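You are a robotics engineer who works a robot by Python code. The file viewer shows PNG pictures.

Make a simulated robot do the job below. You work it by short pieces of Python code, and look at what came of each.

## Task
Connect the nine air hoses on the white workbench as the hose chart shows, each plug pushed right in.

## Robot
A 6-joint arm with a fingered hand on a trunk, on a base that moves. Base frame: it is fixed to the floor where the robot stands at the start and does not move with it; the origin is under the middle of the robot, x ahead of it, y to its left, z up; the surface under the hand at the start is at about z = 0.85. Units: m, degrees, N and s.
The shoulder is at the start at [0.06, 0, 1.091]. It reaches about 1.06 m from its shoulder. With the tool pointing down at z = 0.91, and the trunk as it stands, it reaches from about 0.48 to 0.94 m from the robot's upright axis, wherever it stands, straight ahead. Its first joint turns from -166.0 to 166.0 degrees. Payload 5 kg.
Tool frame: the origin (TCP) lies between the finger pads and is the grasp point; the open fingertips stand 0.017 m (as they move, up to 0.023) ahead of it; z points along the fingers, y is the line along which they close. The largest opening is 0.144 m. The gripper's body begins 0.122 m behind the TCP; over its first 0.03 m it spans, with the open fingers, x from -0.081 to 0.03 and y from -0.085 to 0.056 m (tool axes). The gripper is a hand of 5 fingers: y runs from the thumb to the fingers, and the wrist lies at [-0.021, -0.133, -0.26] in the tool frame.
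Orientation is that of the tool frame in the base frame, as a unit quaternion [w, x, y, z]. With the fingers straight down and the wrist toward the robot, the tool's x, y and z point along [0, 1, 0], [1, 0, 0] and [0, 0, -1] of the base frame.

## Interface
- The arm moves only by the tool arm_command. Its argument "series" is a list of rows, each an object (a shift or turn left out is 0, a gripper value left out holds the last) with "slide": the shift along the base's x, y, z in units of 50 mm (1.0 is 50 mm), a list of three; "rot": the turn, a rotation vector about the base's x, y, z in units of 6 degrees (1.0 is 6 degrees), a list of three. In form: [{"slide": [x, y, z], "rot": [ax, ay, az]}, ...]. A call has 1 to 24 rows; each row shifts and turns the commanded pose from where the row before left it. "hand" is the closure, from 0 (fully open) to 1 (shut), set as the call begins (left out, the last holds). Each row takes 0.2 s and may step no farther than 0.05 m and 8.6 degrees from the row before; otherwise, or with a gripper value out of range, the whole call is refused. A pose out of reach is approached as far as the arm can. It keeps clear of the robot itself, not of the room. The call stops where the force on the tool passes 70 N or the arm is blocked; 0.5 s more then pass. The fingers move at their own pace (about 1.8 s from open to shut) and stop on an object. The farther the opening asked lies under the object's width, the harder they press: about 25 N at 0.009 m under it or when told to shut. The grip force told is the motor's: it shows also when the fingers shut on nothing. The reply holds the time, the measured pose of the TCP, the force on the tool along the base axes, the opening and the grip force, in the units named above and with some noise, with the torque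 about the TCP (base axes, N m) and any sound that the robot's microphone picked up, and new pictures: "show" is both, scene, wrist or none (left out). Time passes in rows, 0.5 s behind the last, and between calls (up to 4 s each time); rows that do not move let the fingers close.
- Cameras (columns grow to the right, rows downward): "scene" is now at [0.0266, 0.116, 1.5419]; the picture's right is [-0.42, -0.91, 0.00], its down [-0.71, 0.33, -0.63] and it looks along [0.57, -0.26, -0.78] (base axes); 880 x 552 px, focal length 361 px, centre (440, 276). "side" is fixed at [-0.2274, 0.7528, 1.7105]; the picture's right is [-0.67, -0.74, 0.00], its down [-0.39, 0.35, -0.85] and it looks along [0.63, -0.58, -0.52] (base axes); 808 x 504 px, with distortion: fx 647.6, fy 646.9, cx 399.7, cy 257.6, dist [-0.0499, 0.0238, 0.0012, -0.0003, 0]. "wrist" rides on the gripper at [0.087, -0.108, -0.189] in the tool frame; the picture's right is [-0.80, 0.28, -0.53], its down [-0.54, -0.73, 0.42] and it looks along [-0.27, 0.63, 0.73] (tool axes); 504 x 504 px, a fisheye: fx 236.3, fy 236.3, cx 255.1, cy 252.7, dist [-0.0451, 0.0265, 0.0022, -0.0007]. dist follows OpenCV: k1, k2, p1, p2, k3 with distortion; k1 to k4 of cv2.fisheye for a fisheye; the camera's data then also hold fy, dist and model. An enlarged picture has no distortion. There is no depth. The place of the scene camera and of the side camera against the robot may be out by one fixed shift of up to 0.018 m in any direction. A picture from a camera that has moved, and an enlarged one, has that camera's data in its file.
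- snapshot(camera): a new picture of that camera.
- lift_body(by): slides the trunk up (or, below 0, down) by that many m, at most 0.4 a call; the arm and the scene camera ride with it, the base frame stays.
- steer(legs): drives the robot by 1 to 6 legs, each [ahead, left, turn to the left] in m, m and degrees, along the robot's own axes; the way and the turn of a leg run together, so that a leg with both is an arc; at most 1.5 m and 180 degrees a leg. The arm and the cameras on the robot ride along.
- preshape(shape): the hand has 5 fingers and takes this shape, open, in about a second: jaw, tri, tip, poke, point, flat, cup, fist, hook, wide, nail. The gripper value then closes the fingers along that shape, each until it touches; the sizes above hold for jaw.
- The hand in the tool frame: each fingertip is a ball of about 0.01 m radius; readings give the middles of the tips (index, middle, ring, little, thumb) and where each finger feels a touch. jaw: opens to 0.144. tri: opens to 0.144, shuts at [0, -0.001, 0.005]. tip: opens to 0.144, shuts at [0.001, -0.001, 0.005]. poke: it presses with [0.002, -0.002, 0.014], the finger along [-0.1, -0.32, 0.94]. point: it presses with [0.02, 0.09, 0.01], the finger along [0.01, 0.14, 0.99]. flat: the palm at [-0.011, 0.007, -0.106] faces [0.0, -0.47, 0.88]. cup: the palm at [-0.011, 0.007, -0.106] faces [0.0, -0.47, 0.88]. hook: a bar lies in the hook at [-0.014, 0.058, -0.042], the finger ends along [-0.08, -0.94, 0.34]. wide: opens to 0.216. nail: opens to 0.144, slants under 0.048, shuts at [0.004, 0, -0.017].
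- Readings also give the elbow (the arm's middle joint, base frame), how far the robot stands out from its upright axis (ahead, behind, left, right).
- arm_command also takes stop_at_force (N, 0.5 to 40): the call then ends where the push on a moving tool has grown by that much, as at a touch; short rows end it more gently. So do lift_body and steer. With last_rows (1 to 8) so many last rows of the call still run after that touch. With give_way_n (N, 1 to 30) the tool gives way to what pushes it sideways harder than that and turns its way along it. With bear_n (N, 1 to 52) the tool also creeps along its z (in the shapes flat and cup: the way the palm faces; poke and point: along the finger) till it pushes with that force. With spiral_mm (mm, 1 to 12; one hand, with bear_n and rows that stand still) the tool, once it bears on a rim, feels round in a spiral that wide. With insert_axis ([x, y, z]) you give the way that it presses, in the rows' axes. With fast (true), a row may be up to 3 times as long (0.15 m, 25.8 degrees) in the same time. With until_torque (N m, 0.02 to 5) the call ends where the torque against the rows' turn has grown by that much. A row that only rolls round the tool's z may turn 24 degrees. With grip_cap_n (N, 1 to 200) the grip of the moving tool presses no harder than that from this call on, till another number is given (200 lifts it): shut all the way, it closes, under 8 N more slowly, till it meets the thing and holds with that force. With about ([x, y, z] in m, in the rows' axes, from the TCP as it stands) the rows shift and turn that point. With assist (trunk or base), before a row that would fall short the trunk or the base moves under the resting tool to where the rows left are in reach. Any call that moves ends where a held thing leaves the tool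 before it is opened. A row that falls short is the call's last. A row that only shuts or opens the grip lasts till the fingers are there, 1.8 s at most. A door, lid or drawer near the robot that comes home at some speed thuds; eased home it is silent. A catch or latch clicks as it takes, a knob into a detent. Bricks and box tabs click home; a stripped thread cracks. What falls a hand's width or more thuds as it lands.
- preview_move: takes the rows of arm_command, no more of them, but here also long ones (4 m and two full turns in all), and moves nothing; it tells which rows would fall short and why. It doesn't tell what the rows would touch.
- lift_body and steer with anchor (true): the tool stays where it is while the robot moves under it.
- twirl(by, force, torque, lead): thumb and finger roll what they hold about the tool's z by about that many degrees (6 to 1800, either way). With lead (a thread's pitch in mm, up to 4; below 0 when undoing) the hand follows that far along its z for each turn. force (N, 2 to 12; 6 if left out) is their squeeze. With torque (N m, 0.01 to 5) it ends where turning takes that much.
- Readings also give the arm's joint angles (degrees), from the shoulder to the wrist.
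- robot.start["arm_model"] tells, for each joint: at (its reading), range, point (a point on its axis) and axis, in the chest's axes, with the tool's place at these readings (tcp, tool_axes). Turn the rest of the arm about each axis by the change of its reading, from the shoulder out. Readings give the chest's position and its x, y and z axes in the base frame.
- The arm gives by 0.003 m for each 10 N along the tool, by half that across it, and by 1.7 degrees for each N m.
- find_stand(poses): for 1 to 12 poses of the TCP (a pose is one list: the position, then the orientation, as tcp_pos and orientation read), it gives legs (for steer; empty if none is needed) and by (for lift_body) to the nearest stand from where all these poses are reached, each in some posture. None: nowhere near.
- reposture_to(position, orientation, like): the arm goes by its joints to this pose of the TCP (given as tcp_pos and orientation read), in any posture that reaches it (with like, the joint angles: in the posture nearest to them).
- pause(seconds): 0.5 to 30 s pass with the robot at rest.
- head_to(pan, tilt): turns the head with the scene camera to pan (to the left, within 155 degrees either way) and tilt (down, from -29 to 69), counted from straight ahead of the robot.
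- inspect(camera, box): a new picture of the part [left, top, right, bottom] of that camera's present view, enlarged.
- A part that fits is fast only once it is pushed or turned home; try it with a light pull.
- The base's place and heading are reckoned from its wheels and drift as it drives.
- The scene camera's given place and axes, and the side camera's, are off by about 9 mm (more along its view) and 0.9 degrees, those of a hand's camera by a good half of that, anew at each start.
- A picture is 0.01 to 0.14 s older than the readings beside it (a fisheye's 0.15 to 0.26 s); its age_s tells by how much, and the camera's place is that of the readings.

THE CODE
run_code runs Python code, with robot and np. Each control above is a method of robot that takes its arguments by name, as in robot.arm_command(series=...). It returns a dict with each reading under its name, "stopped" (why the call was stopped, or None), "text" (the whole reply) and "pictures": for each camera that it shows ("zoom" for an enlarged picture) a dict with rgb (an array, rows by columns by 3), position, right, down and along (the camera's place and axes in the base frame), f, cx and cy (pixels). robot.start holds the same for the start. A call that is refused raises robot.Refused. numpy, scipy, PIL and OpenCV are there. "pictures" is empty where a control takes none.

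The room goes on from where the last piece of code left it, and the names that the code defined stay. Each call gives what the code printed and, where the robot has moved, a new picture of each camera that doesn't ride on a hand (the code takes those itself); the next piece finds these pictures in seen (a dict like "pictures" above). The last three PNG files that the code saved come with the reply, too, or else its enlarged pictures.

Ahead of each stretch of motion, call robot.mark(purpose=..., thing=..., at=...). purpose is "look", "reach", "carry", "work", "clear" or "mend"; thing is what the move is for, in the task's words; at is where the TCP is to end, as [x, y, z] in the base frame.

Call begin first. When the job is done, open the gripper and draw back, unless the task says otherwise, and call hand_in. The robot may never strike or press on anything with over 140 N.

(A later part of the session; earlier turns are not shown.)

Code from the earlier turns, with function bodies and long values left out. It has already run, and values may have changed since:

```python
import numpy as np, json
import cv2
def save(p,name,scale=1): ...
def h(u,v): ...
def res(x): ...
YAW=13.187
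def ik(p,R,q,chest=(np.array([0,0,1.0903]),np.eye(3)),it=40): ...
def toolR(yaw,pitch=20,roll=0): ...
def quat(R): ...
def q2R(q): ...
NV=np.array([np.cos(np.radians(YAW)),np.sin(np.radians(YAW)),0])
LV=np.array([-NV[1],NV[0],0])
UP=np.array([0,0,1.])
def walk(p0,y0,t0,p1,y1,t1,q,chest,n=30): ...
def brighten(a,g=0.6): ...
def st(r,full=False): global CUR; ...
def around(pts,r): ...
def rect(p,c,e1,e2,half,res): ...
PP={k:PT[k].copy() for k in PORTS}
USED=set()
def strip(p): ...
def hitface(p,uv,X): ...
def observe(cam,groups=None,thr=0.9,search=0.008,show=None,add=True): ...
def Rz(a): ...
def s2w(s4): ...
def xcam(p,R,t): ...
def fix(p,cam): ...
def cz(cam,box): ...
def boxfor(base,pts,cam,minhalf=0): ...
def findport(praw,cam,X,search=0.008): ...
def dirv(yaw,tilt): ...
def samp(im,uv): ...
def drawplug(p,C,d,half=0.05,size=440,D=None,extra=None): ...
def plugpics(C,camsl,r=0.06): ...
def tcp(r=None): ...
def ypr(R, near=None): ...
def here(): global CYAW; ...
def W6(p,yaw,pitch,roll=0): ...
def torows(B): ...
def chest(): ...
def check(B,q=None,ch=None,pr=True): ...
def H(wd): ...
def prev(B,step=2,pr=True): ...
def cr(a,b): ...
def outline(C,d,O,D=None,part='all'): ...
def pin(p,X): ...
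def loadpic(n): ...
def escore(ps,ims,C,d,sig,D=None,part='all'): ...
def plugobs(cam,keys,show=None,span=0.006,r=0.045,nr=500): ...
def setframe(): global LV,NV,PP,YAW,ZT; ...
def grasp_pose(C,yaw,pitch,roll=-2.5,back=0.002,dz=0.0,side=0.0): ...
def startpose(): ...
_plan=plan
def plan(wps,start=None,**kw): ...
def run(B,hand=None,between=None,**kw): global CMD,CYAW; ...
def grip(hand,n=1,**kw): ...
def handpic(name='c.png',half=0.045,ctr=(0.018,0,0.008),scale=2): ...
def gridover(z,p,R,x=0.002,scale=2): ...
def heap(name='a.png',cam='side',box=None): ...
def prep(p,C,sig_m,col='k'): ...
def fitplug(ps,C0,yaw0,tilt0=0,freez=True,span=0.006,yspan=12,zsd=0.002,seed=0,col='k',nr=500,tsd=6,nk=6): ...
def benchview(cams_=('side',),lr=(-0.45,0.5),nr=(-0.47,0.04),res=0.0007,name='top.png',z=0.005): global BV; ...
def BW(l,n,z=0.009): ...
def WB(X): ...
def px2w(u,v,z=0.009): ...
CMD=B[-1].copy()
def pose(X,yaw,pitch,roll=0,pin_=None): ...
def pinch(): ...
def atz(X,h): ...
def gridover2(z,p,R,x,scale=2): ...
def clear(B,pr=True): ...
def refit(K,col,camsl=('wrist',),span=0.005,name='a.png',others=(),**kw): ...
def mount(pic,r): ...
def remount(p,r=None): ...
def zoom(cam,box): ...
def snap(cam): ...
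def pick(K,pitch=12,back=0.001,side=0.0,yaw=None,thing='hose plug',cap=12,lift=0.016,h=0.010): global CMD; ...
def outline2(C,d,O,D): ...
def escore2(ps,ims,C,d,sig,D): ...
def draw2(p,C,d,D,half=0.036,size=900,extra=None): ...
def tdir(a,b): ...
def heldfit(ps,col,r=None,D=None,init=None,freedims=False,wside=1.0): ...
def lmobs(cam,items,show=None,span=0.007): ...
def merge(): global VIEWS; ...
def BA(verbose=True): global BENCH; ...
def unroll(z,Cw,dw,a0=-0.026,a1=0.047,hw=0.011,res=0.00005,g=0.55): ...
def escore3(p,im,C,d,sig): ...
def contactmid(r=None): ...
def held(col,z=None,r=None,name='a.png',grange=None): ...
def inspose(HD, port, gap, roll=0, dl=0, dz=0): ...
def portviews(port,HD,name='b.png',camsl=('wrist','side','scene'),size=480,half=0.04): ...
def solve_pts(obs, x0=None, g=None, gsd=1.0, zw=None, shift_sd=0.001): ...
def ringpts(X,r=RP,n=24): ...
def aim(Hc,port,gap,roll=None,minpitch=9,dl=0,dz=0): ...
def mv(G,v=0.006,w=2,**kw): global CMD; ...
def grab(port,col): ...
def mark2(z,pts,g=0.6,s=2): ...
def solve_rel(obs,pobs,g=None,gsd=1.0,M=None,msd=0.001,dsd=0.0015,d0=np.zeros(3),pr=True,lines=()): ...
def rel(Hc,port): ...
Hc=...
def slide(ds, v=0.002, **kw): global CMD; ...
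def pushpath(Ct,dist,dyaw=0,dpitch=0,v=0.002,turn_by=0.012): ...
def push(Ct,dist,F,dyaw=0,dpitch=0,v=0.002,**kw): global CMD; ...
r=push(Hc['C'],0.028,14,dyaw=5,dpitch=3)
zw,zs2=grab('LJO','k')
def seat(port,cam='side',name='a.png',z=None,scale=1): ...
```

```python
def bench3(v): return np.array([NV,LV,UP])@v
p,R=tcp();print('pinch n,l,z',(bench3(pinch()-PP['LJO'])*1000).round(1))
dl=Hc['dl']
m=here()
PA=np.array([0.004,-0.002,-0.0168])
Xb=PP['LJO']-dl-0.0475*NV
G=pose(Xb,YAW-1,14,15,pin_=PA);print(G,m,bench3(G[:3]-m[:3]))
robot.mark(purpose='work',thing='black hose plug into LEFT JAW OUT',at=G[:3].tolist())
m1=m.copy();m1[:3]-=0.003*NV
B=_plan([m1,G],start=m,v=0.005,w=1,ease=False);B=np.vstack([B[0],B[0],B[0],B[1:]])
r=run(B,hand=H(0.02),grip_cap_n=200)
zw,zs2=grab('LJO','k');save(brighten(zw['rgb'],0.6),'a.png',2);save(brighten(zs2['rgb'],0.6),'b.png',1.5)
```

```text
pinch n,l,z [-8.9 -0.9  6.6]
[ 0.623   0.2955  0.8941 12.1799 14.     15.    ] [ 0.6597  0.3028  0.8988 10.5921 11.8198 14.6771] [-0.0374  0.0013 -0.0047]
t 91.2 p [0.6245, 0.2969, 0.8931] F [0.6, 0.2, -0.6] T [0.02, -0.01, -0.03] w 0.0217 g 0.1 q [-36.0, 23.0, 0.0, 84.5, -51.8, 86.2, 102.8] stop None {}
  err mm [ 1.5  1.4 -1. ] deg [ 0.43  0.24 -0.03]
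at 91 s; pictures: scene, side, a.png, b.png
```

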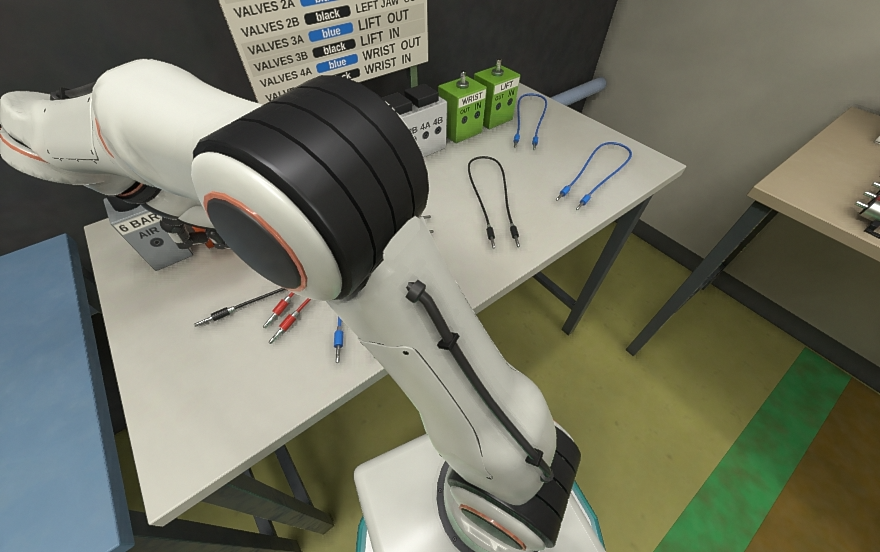

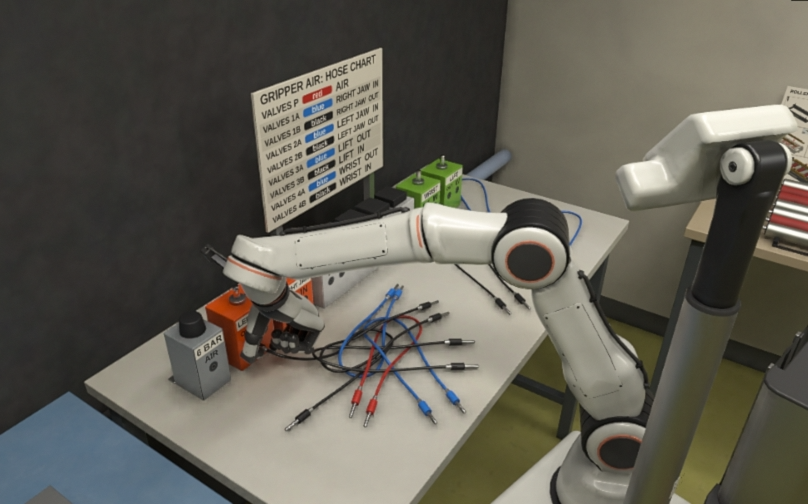

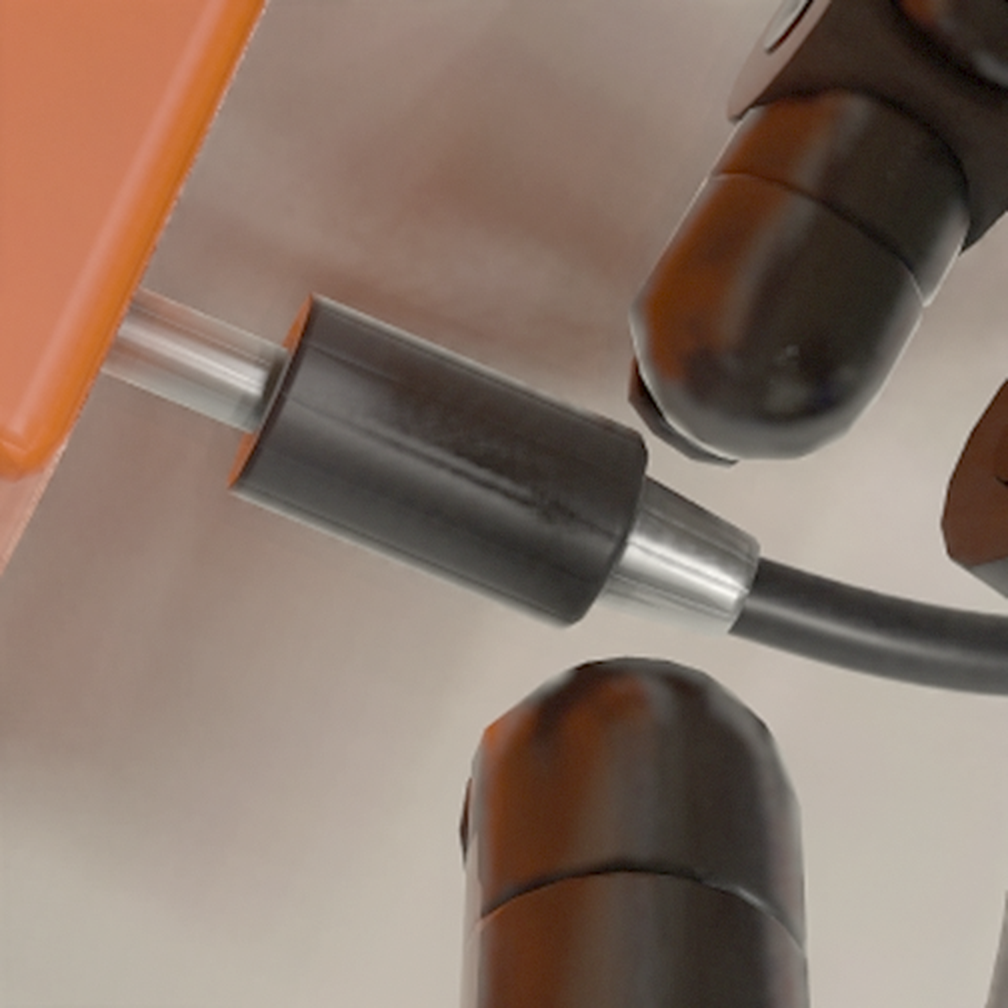

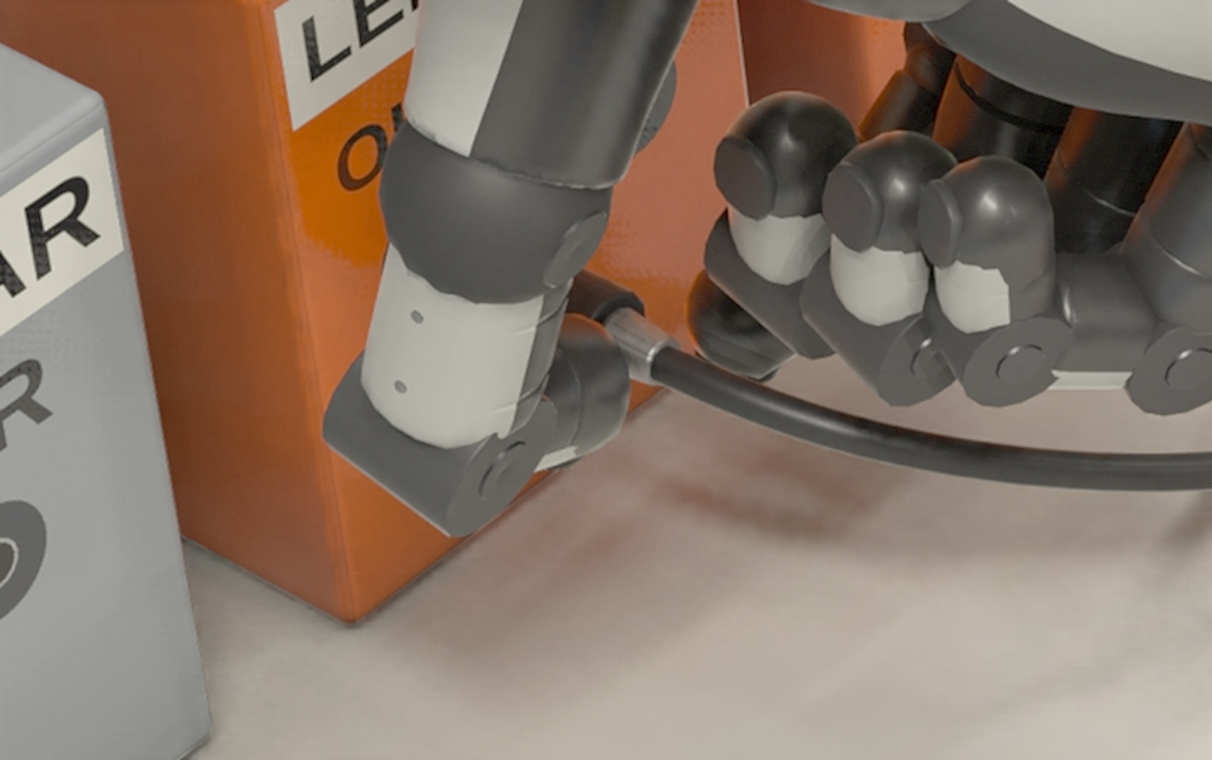

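```python
r=grip(1.0,n=1,grip_cap_n=18)
zw,zs2=grab('LJO','k');save(brighten(zw['rgb'],0.6),'a.png',1.5)
r=push(PA,0.022,25);print(r['text'])
seat('LJO',name='c.png')
zw,zs2=grab('LJO','k');save(brighten(zw['rgb'],0.6),'b.png',1.5)
```

```text
t 92.5 p [0.6252, 0.2956, 0.8942] F [-1.4, -1.8, -0.1] T [0.01, -0.05, 0.01] w 0.0019 g 8.6 q [-36.0, 23.0, 0.0, 84.5, -51.8, 86.4, 102.7] stop None {'touch': [[0.0059, 0.0027, -0.0152], None, None, None, [0.0037, -0.0057, -0.0156]]}
  tips [0.0051, 0.0096, -0.016] [0.0048, -0.0143, -0.0183] ['touch: [[0.0059, 0.0027, -0.0152], -, -, -, [0.0037, -0.0057, -0.0156]]']
t 95.6 p [0.6362, 0.2994, 0.8935] F [-9.4, -2.8, 1.4] T [0.05, -0.08, -0.2] w 0.0019 g 18.1 q [-35.5, 25.0, 0.0, 81.6, -52.0, 87.4, 102.1] stop stopped in row 11: the force on the tool changed by as much as was asked; the commanded pose now lies on the row's line, as far along as the tool got {'touch': [[0.0101, 0.0048, -0.0142], None, None, None, [0.0044, -0.005, -0.0165]], 'heard': 'snap'}
  >> ['touch: [[0.0101, 0.0048, -0.0142], -, -, -, [0.0044, -0.005, -0.0165]]', 'heard: snap']
  moved n,l,z [11.5  1.1 -0.7] F n,l,z [-9.8 -0.6  1.4]
t: 95.6
tcp_pos: [0.6362, 0.2994, 0.8935]
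orientation: [-0.142, 0.98, 0.086, 0.108]
wrist_force: [-9.4, -2.8, 1.4]
torque: [0.05, -0.08, -0.2]
gripper_width: 0.0019
finger_force: 18.1
shape: nail
fingertips: [[0.0065, 0.01, -0.0153], [-0.0119, -0.003, -0.0826], [-0.0351, -0.007, -0.0935], [-0.0521, -0.0075, -0.1], [0.002, -0.0134, -0.0177]]
touch: [[0.0101, 0.0048, -0.0142], -, -, -, [0.0044, -0.005, -0.0165]]
joint angles: [-35.5, 25.0, 0.0, 81.6, -52.0, 87.4, 102.1]
elbow: [0.2124, 0.1074, 1.2464]
joints allow a turn about the tool's z of: [120.0, -80.0]
trunk travel left (down, up): [-0.352, 0.238]
robot x, y, heading: [0.0011, 0.0023, -0.2]
stands out: [0.672, 0.319, 0.409, 0.319]
chest position: [0.0007, 0.0005, 0.9427]
chest axes: [[1.0, -0.0001, -0.0004], [0.0001, 1.0, -0.0011], [0.0004, 0.0011, 1.0]]
head pan, tilt: [-24.7, 51.1]
heard: snap
stopped in row 11: the force on the tool changed by as much as was asked; the commanded pose now lies on the row's line, as far along as the tool got
at 96 s; pictures: scene, side, a.png, c.png, b.png
```

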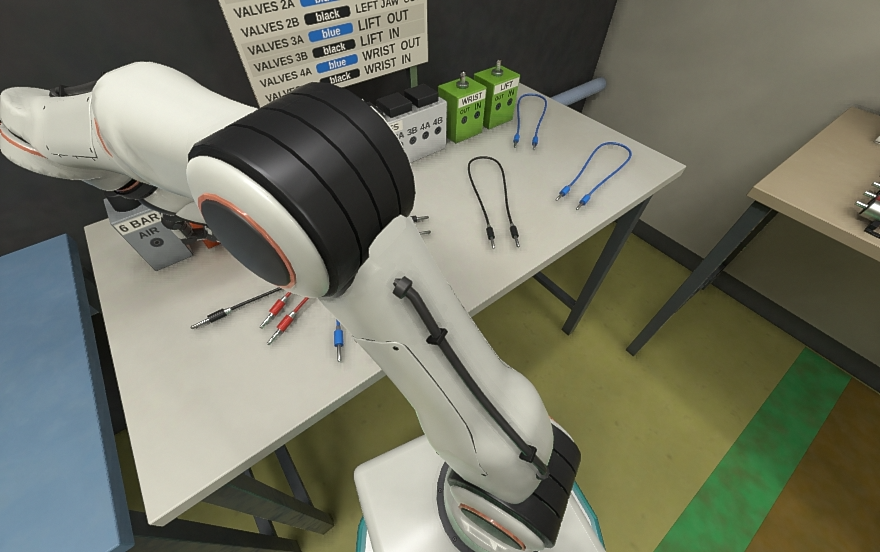

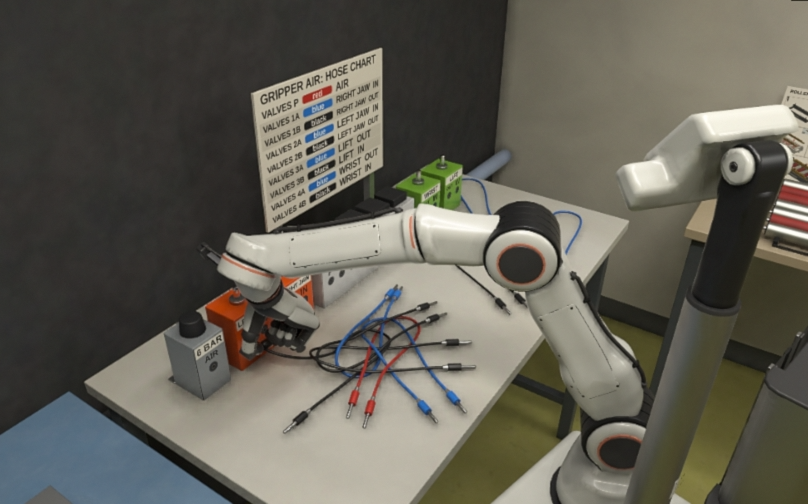

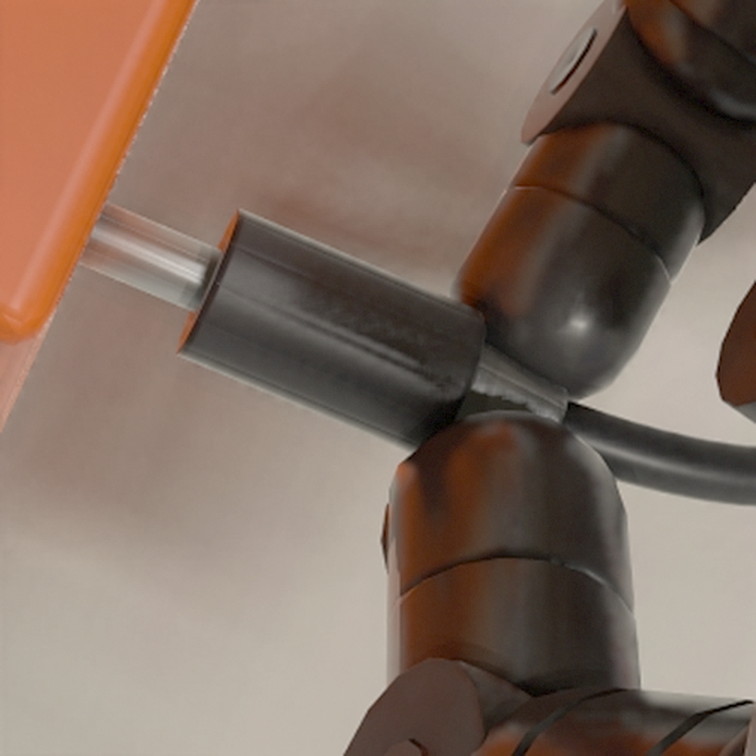

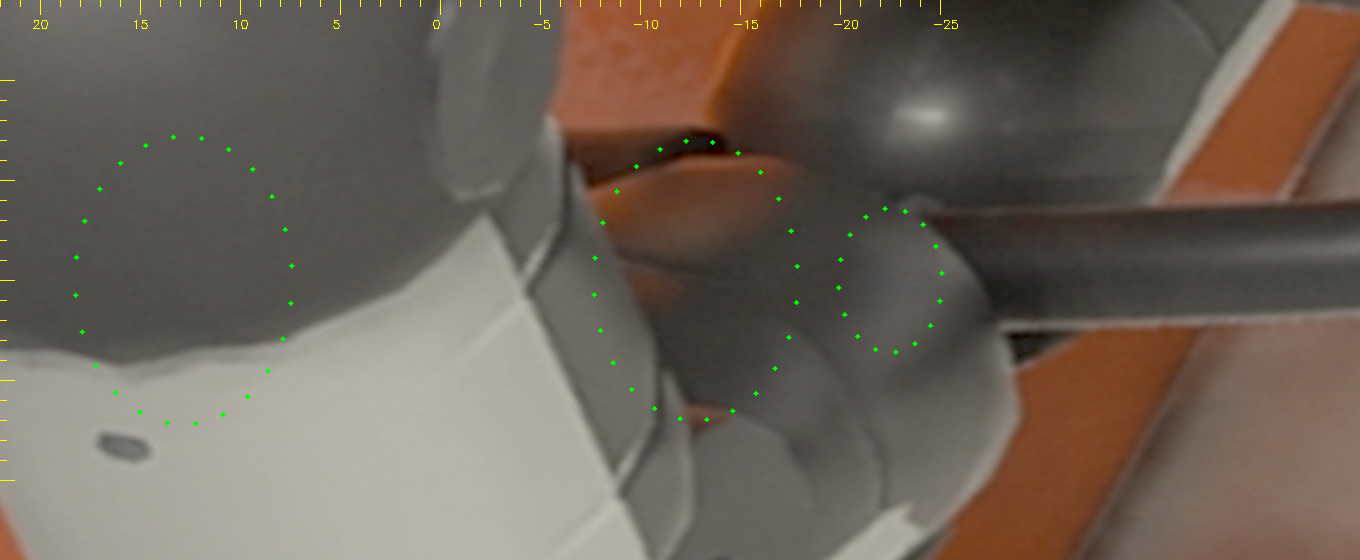

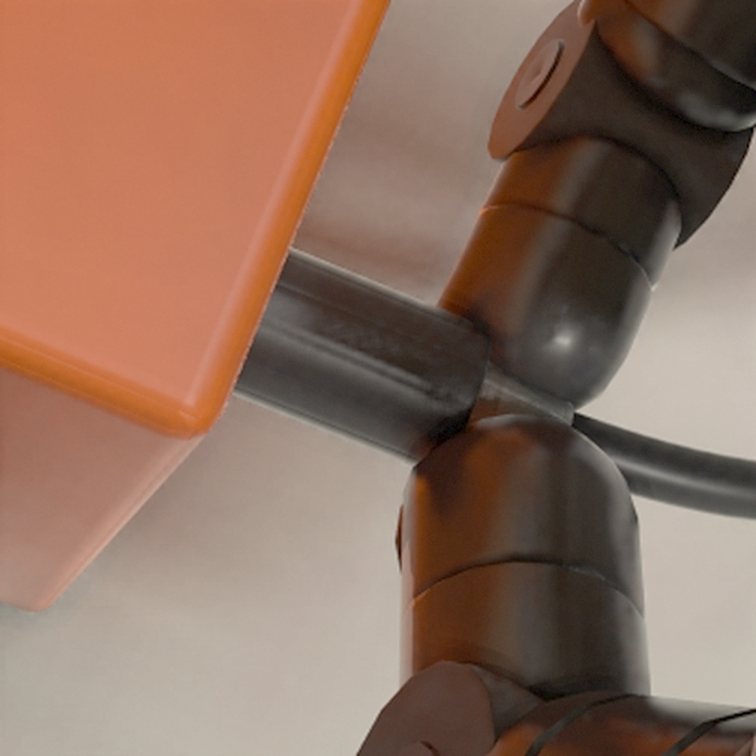

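```python
robot.mark(purpose='work',thing='light pull on the plug in LEFT JAW OUT',at=(here()[:3]-0.004*NV).tolist())
r=slide([(-0.0055,0,0)],v=0.0014)
print(r['fingertips'][0],r['fingertips'][4])
zw,zs2=grab('LJO','k');save(brighten(zw['rgb'],0.6),'a.png',1.5)
```

```text
t 96.8 p [0.6351, 0.2965, 0.8946] F [5.3, 1.8, -0.5] T [-0.04, 0.11, -0.1] w 0.0009 g 18.2 q [-35.5, 24.5, 0.0, 82.2, -51.9, 87.1, 101.4] stop None {'touch': [[0.0085, 0.0025, -0.0138], None, None, None, [0.0055, -0.005, -0.0168]]}
  >> ['touch: [[0.0085, 0.0025, -0.0138], -, -, -, [0.0055, -0.005, -0.0168]]']
  err mm [ 4.3 -1.6  1.1] deg [ 0.75 -0.16 -0.3 ]
  moved n,l,z [-1.7 -2.6  1.1] F n,l,z [ 5.6  0.5 -0.5]
[0.0065, 0.01, -0.0153] [0.004, -0.0133, -0.0188]
at 97 s; pictures: scene, side, a.png
```

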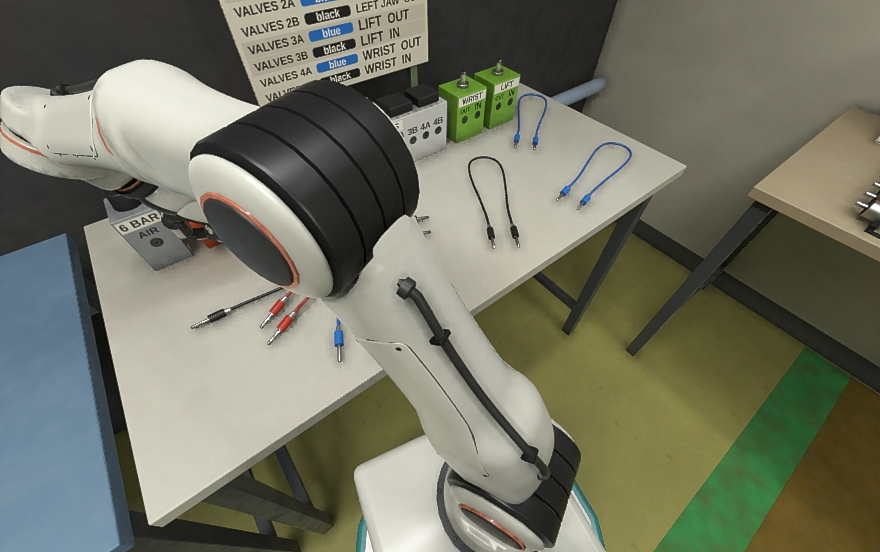

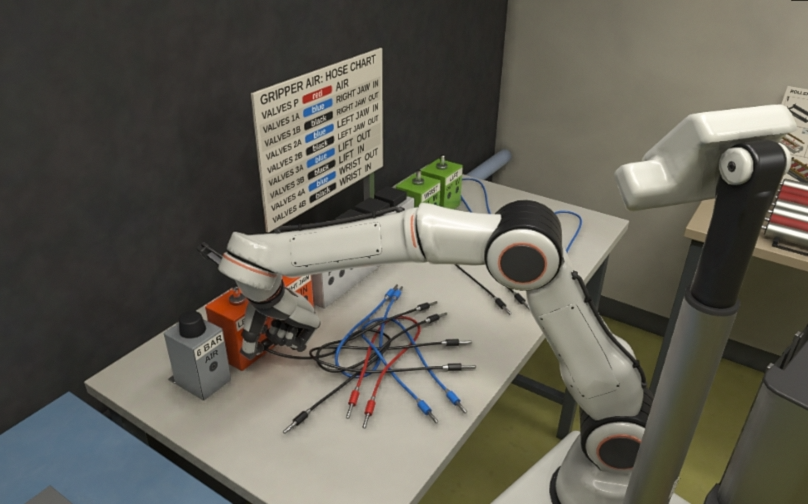

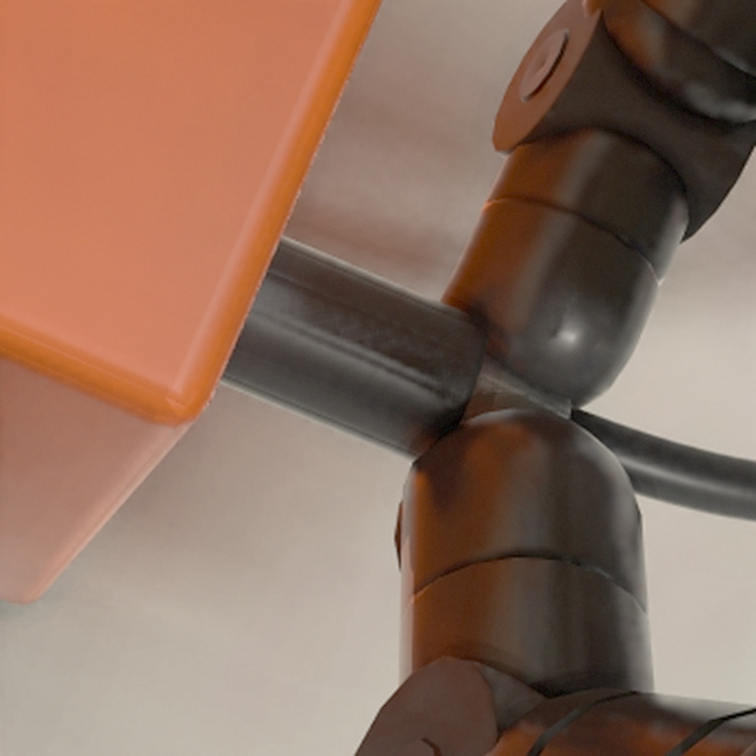

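```python
USED.add('LJO')
benchview(('side',));
```

```text
at 97 s; pictures: top0.png
```

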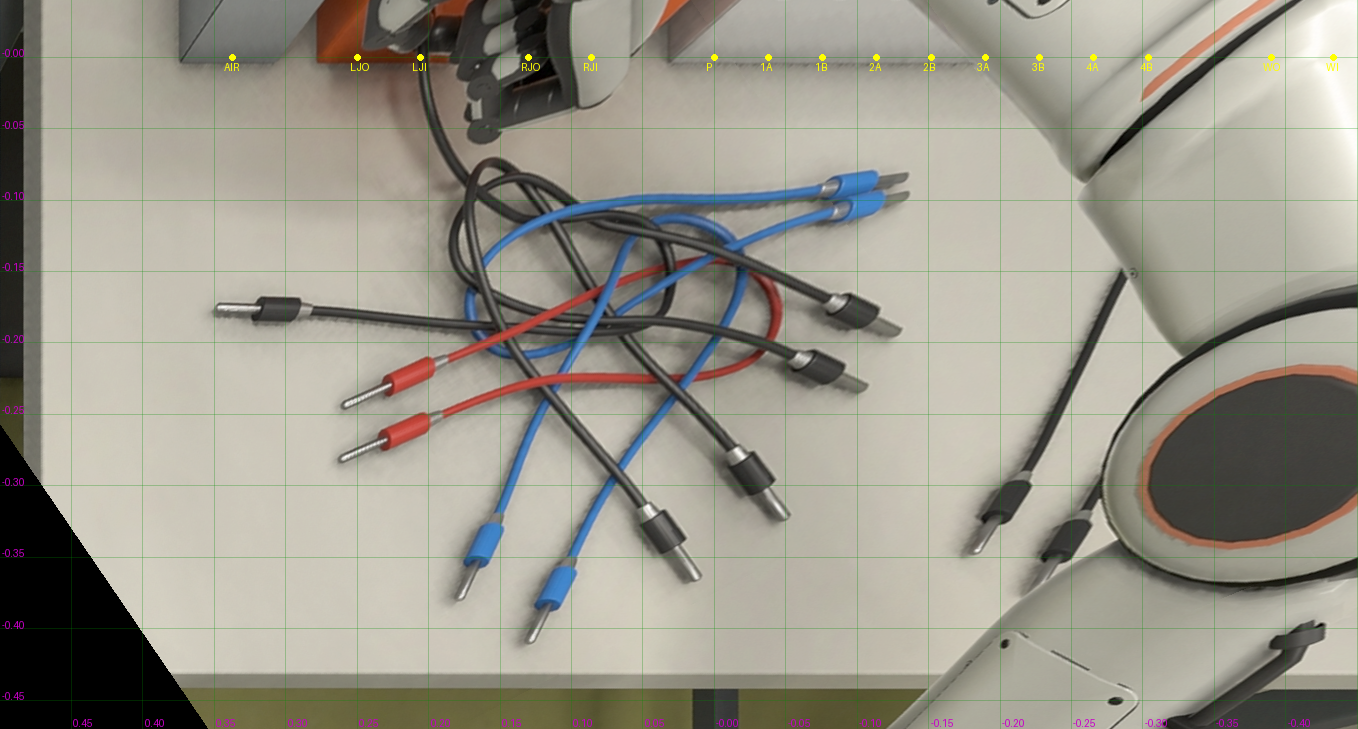

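```python
def loc(u,v,yawb,col,camsl=('side',),z=0.009,span=0.008,ims=None,tilt=-5):
    C0=px2w(u,v,z);a=YAW+yawb;ps=plugpics(C0+0.012*dirv(a,0),camsl,0.048)
    C,yw,tl,s=fitplug(ps,C0,a,tilt,freez=len(ps)>1,col=col,span=span,yspan=14,tsd=4)
    print('loc',C,'yaw %.1f tilt %.1f score %.2f'%(yw,tl,s),'bench',WB(C))
    if ims is not None: ims+=[drawplug(p,C,dirv(yw,tl),0.04,360) for p in ps]
    return C,yw,tl
ims=[];KA=loc(817,368,-112,'k',ims=ims);KB=loc(853,311,-117,'k',ims=ims);save(np.hstack(ims),'a.png')
def nudge_path(K,Kn,finger,push,along=0.0,h=0.0135,yawoff=None,pitch=3):
    # finger lies lengthwise in the gap; returns poses (above, down, pushed)
    a=dirv((K[1]+Kn[1])/2,0);s=Kn[0]-K[0];s[2]=0;lat=s-a*(s@a);sp=np.linalg.norm(lat);u=lat/sp
    yaw=(K[1]+Kn[1])/2+yawoff;ty=-dirv(yaw+90,0)
    spot=Kn[0]-u*sp/2+a*along;X=spot-ty*(0.035 if finger=='index' else -0.043)
    free=sp/2-0.0073-(0.0095 if finger=='index' else 0.012)
    print('spacing %.3f free %.4f'%(sp,free))
    return pose(atz(X,0.036),yaw,pitch),pose(atz(X,h),yaw,pitch),pose(atz(X+u*(free+push),h),yaw,pitch)
N0,N1,N2=nudge_path(KA,KB,'thumb',0.024,along=0.006,yawoff=90);print(N0,N1,N2)
m=here();p,R=tcp()
Bq=plan([W6(m[:3]-0.004*NV+0.02*(-R[:,2]),*m[3:]),W6(m[:3]-0.03*NV+[0,0,0.045]-0.03*LV,10,11,10),N0+[0,0,0.045,0,0,0],N0],v=0.03);check(Bq);clear(Bq)
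```

```text
loc [ 0.5268 -0.0564  0.8597] yaw -91.8 tilt -8.9 score 0.59 bench [-0.0674 -0.22    0.009 ]
loc [ 0.5706 -0.0709  0.8597] yaw -91.7 tilt -9.7 score 0.59 bench [-0.0915 -0.1808  0.009 ]
spacing 0.044 free 0.0028
[ 0.5443 -0.1201  0.8701 -1.7732  3.      0.    ] [ 0.5443 -0.1201  0.8476 -1.7732  3.      0.    ] [ 0.5711 -0.1209  0.8476 -1.7732  3.      0.    ]
rows 18 end q [ -2.   6.   0. 113. -63.  79.  90.] err 0.0000 margins [128.  87.  34. 100.  63.  71.] j6min 79 maxstep 6.0 wrist n max -0.117
  clearance to boxes [('thTip', 24), ('thIP', 25), ('ixTip', 25)] to bench [('thTip', 26), ('thIP', 26)]
at 97 s; pictures: a.png
```

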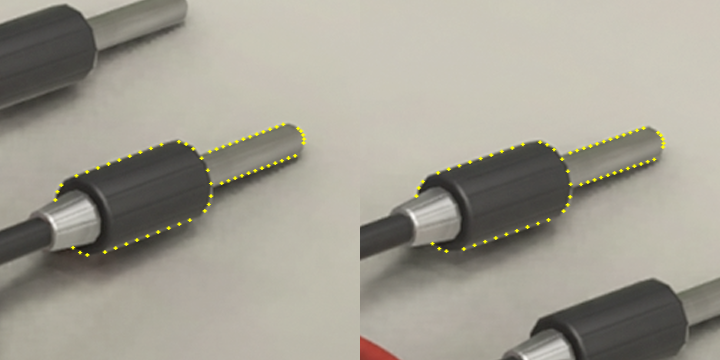

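```python
import inspect, time
benchview(('side','scene'),lr=(-0.45,0.48),nr=(-0.47,0.04),res=0.0007)
z=snap('side');save(z,'c.png',1.6)
```

```text
at 97 s; pictures: top0.png, top1.png, c.png
```

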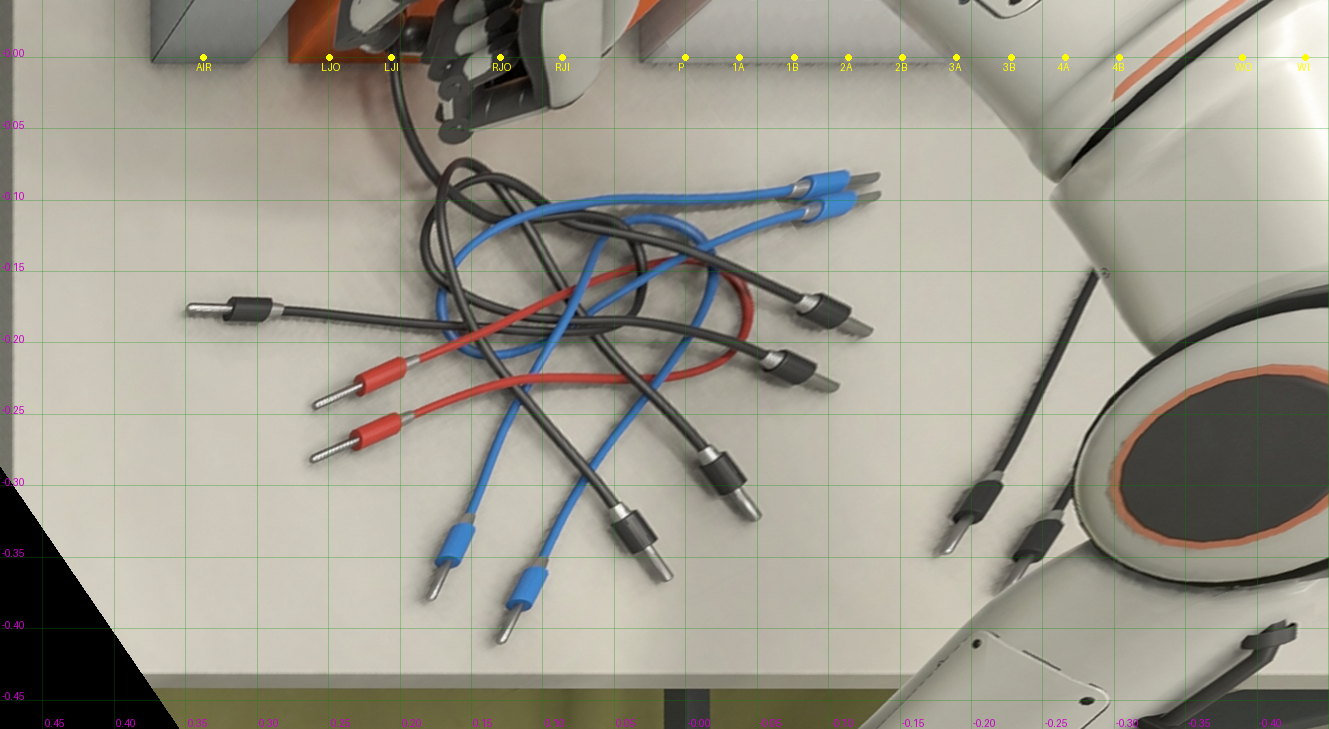

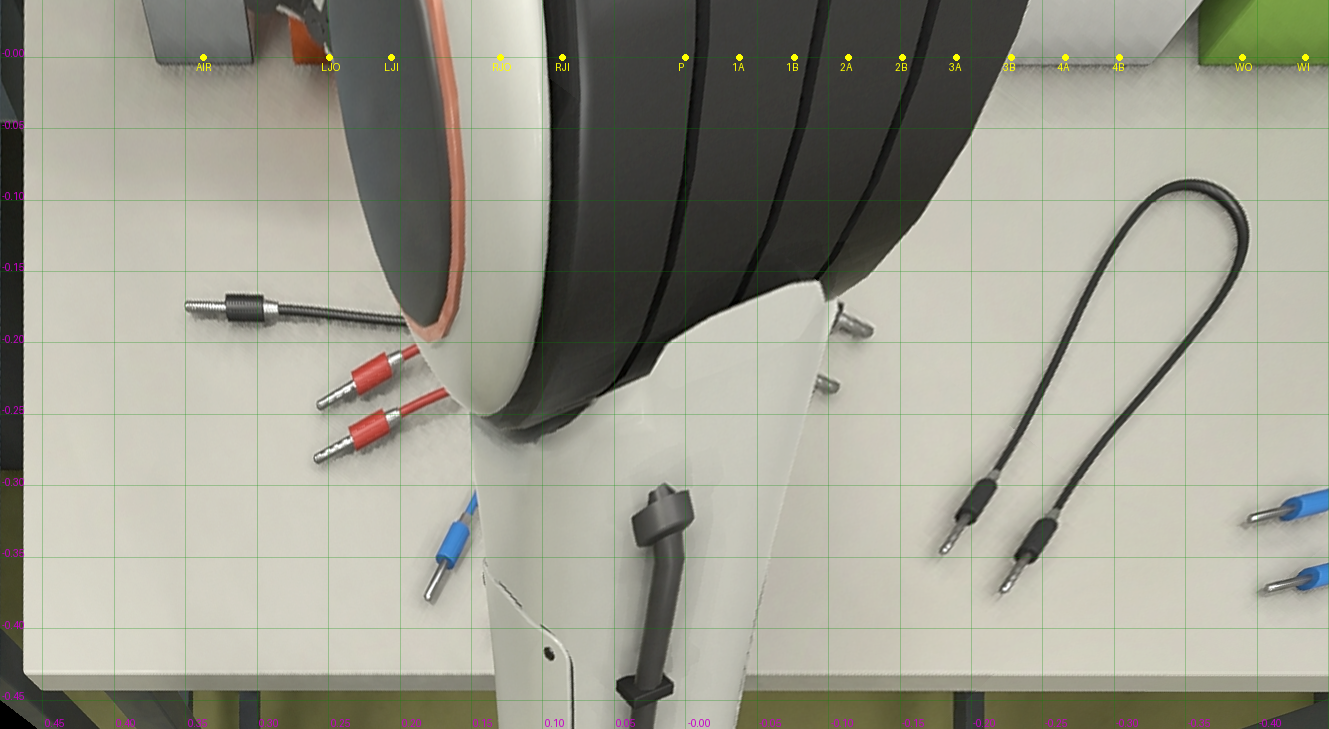

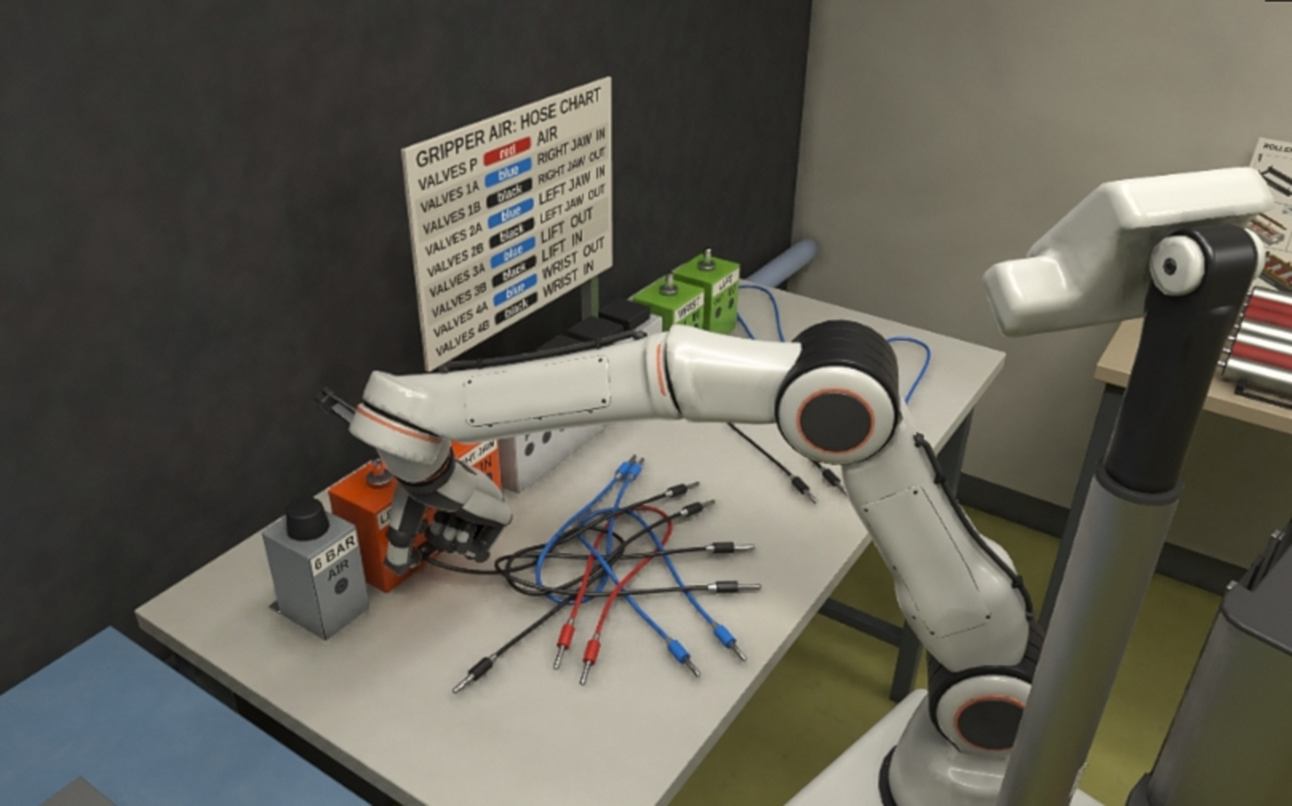

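```python
robot.mark(purpose='clear',thing='black hose plug in LEFT JAW OUT',at=Bq[7][:3].tolist())
r=grip(H(0.024),n=1,grip_cap_n=200)
CMD=None
m=here();print(m)
B=Bq[:11].copy();B[0]=m
B[1,:3]=m[:3]+(Bq[1,:3]-Bq[0,:3])
r=run(B)
benchview(('wrist','side'),lr=(-0.17,0.36),nr=(-0.43,0.0),res=0.0005)
seat('LJO',name='a.png')
```

```text
t 98.8 p [0.635, 0.2966, 0.8942] F [-0.2, 0.0, -1.3] T [0.03, 0.02, 0.0] w 0.0249 g 0.0 q [-35.5, 24.5, 0.0, 82.2, -51.8, 86.8, 101.4] stop None {}
  tips [0.0035, 0.0235, -0.0151] [0.0033, -0.0242, -0.0182] []
[ 0.635   0.2966  0.8942 12.7946 14.0212 14.8531]
t 101.4 p [0.5677, 0.0504, 0.936] F [0.3, 0.3, -0.1] T [0.0, -0.01, 0.01] w 0.0248 g 0.1 q [-20.0, 6.9, 0.0, 101.0, -63.5, 96.6, 88.9] stop None {}
  err mm [-1.2 -0.2  0.4] deg [-0.18  0.08  0.41]
at 101 s; pictures: scene, side, top0.png, top1.png, a.png
```

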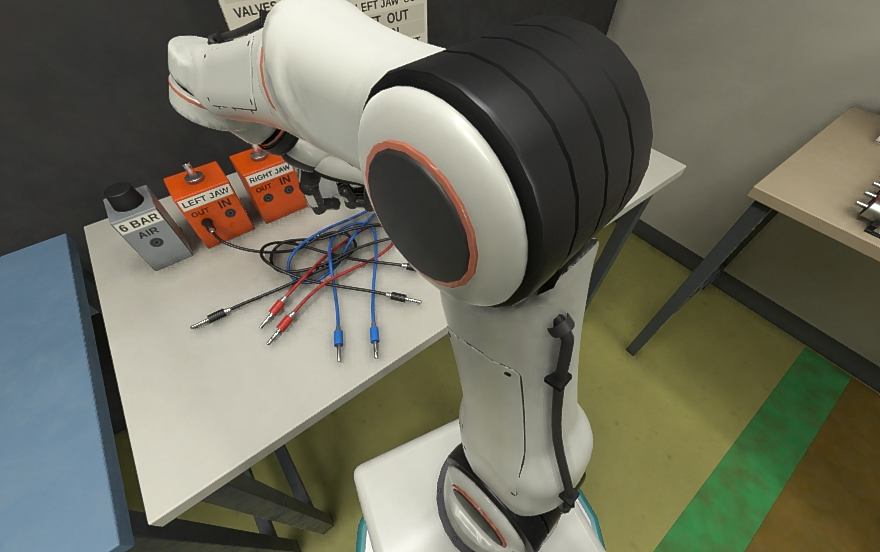

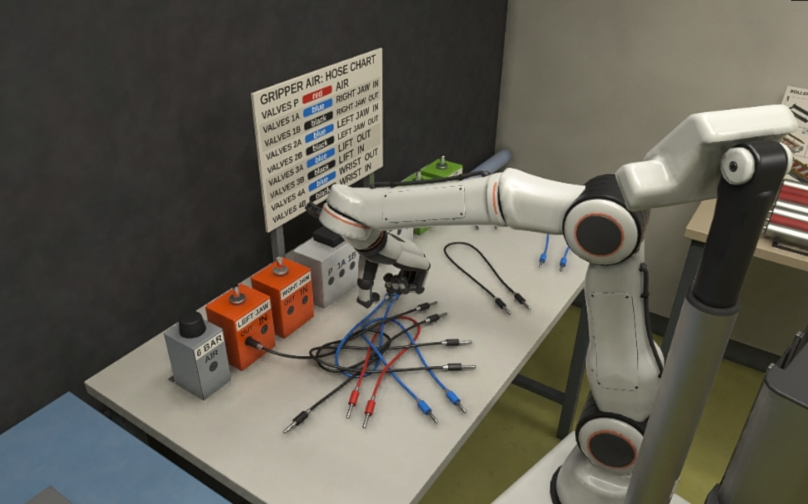

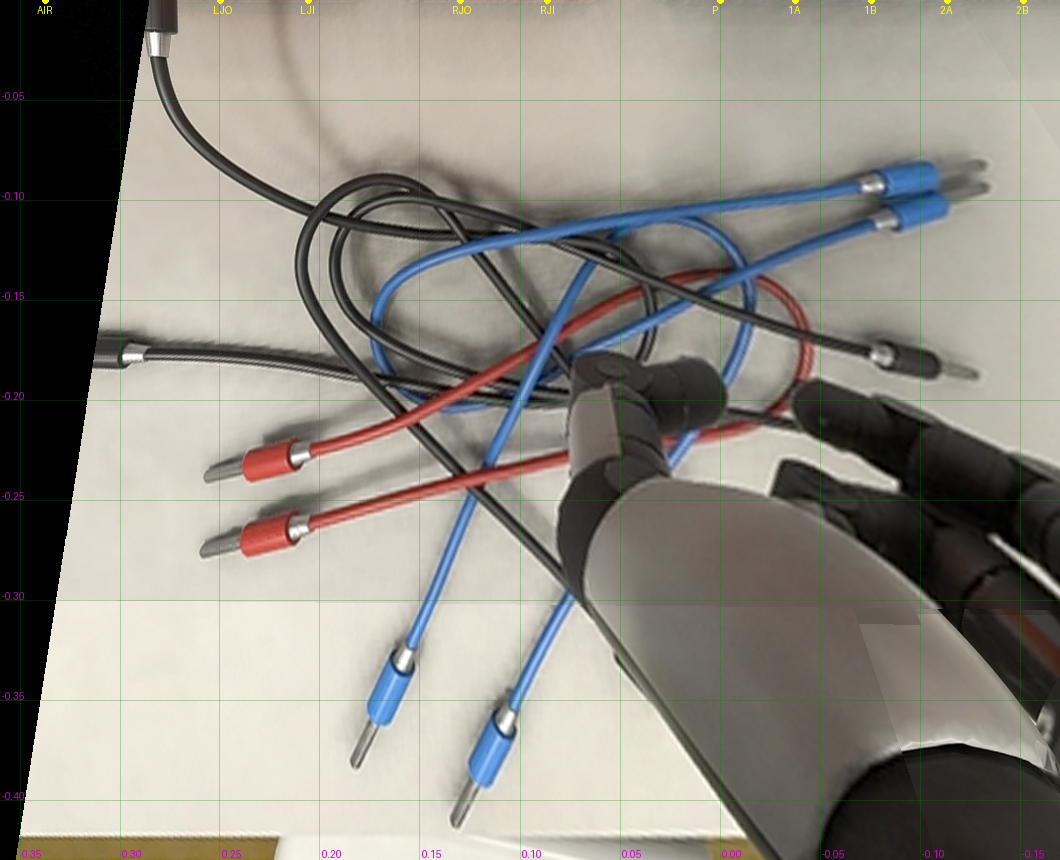

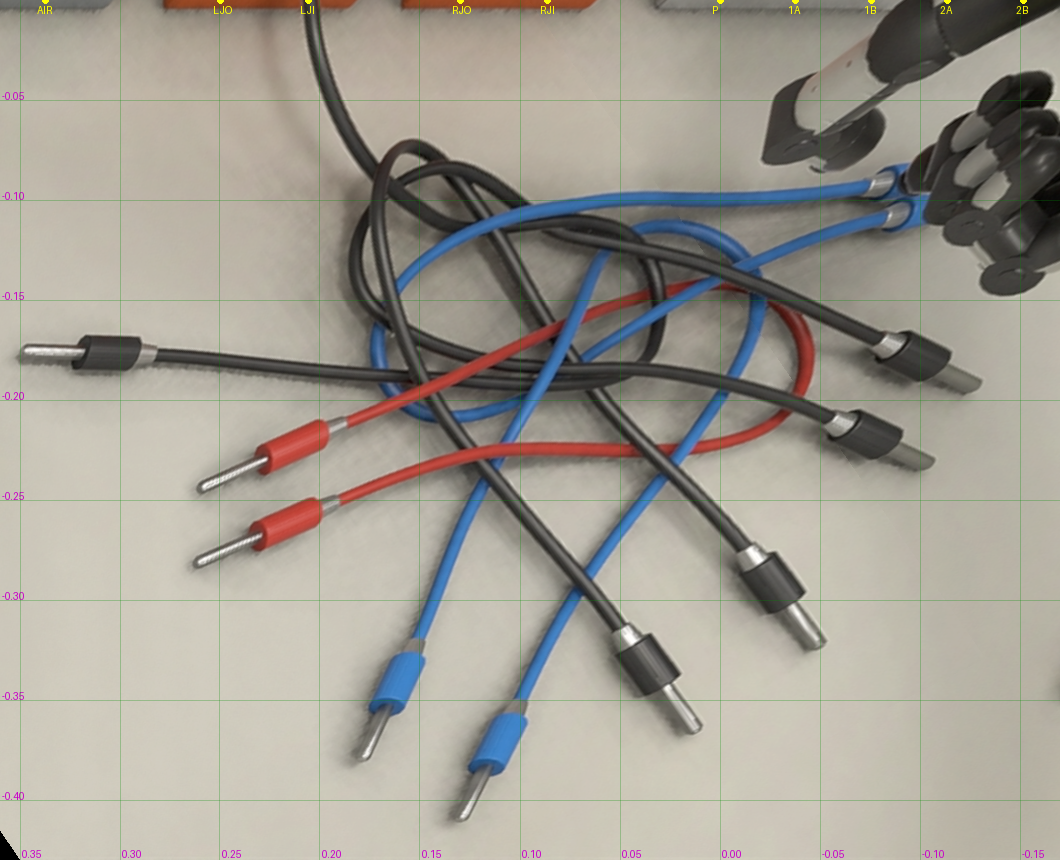

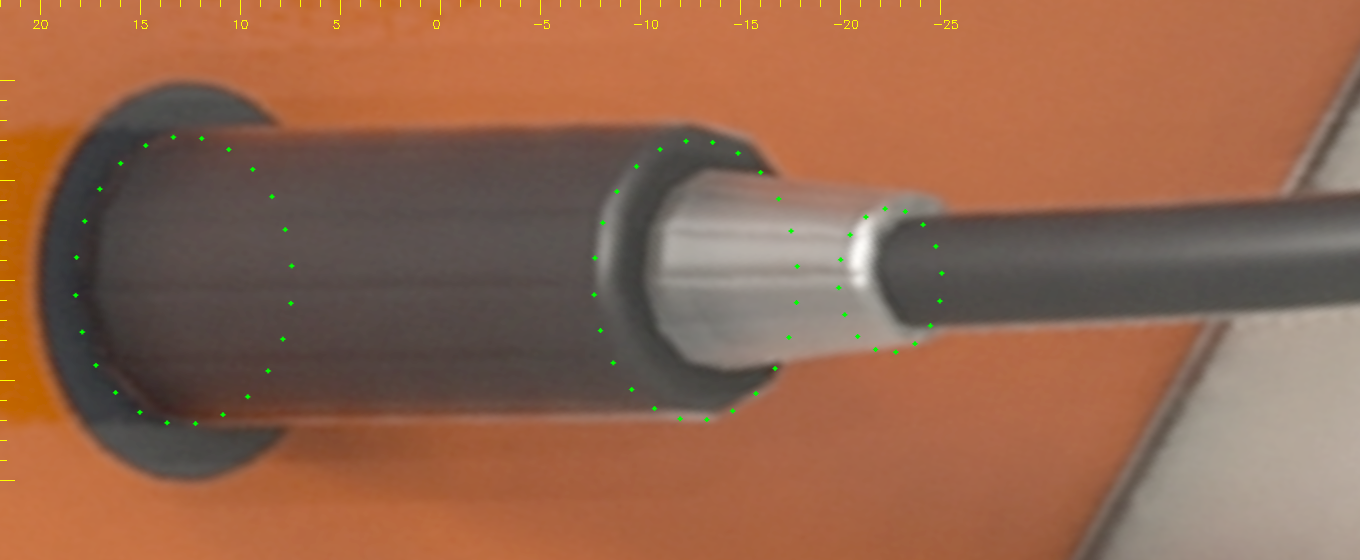

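```python
robot.mark(purpose='reach',thing='black hose plug (make room beside it)',at=N1[:3].tolist())
B=plan([Bq[14],Bq[16],N0],v=0.03)
check(B);clear(B)
r=run(B)
KA=refit(KA,'k',camsl=('wrist','side'),name='a.png')
KB=refit(KB,'k',camsl=('wrist','side'),name='b.png')
handpic('c.png',half=0.08,ctr=(0.0,-0.03,0.0),scale=1.5)
print(nudge_path(KA,KB,'thumb',0.024,yawoff=90))
```

```text
rows 9 end q [ -2.   6.   0. 113. -63.  79.  90.] err 0.0000 margins [144.  87.  34. 100.  67.  82.] j6min 79 maxstep 4.0 wrist n max -0.178
  clearance to boxes [('cam', 118), ('thIP', 134), ('thenar', 134)] to bench [('thTip', 26), ('thIP', 26)]
t 103.8 p [0.5444, -0.1201, 0.8707] F [0.6, 0.5, 0.4] T [-0.02, 0.02, -0.04] w 0.0248 g 0.0 q [-1.6, 5.4, 0.0, 113.0, -63.4, 79.6, 90.1] stop None {}
  err mm [ 0.1 -0.   0.6] deg [0.06 0.09 0.05]
refit [ 0.5287 -0.0583  0.8578] -92.4 -8.7 score 0.38 moved mm [ 1.8 -1.9 -1.9] bench [-0.0697 -0.2187  0.0071]
refit [ 0.5721 -0.0703  0.8588] -91.6 -9.2 score 0.34 moved mm [ 1.6  0.6 -0.9] bench [-0.0912 -0.1791  0.0081]
spacing 0.044 free 0.0026
(array([ 0.546 , -0.1134,  0.8701, -2.013 ,  3.    ,  0.    ]), array([ 0.546 , -0.1134,  0.8476, -2.013 ,  3.    ,  0.    ]), array([ 0.5726, -0.1143,  0.8476, -2.013 ,  3.    ,  0.    ]))
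at 104 s; pictures: scene, side, a.png, b.png, c.png
```

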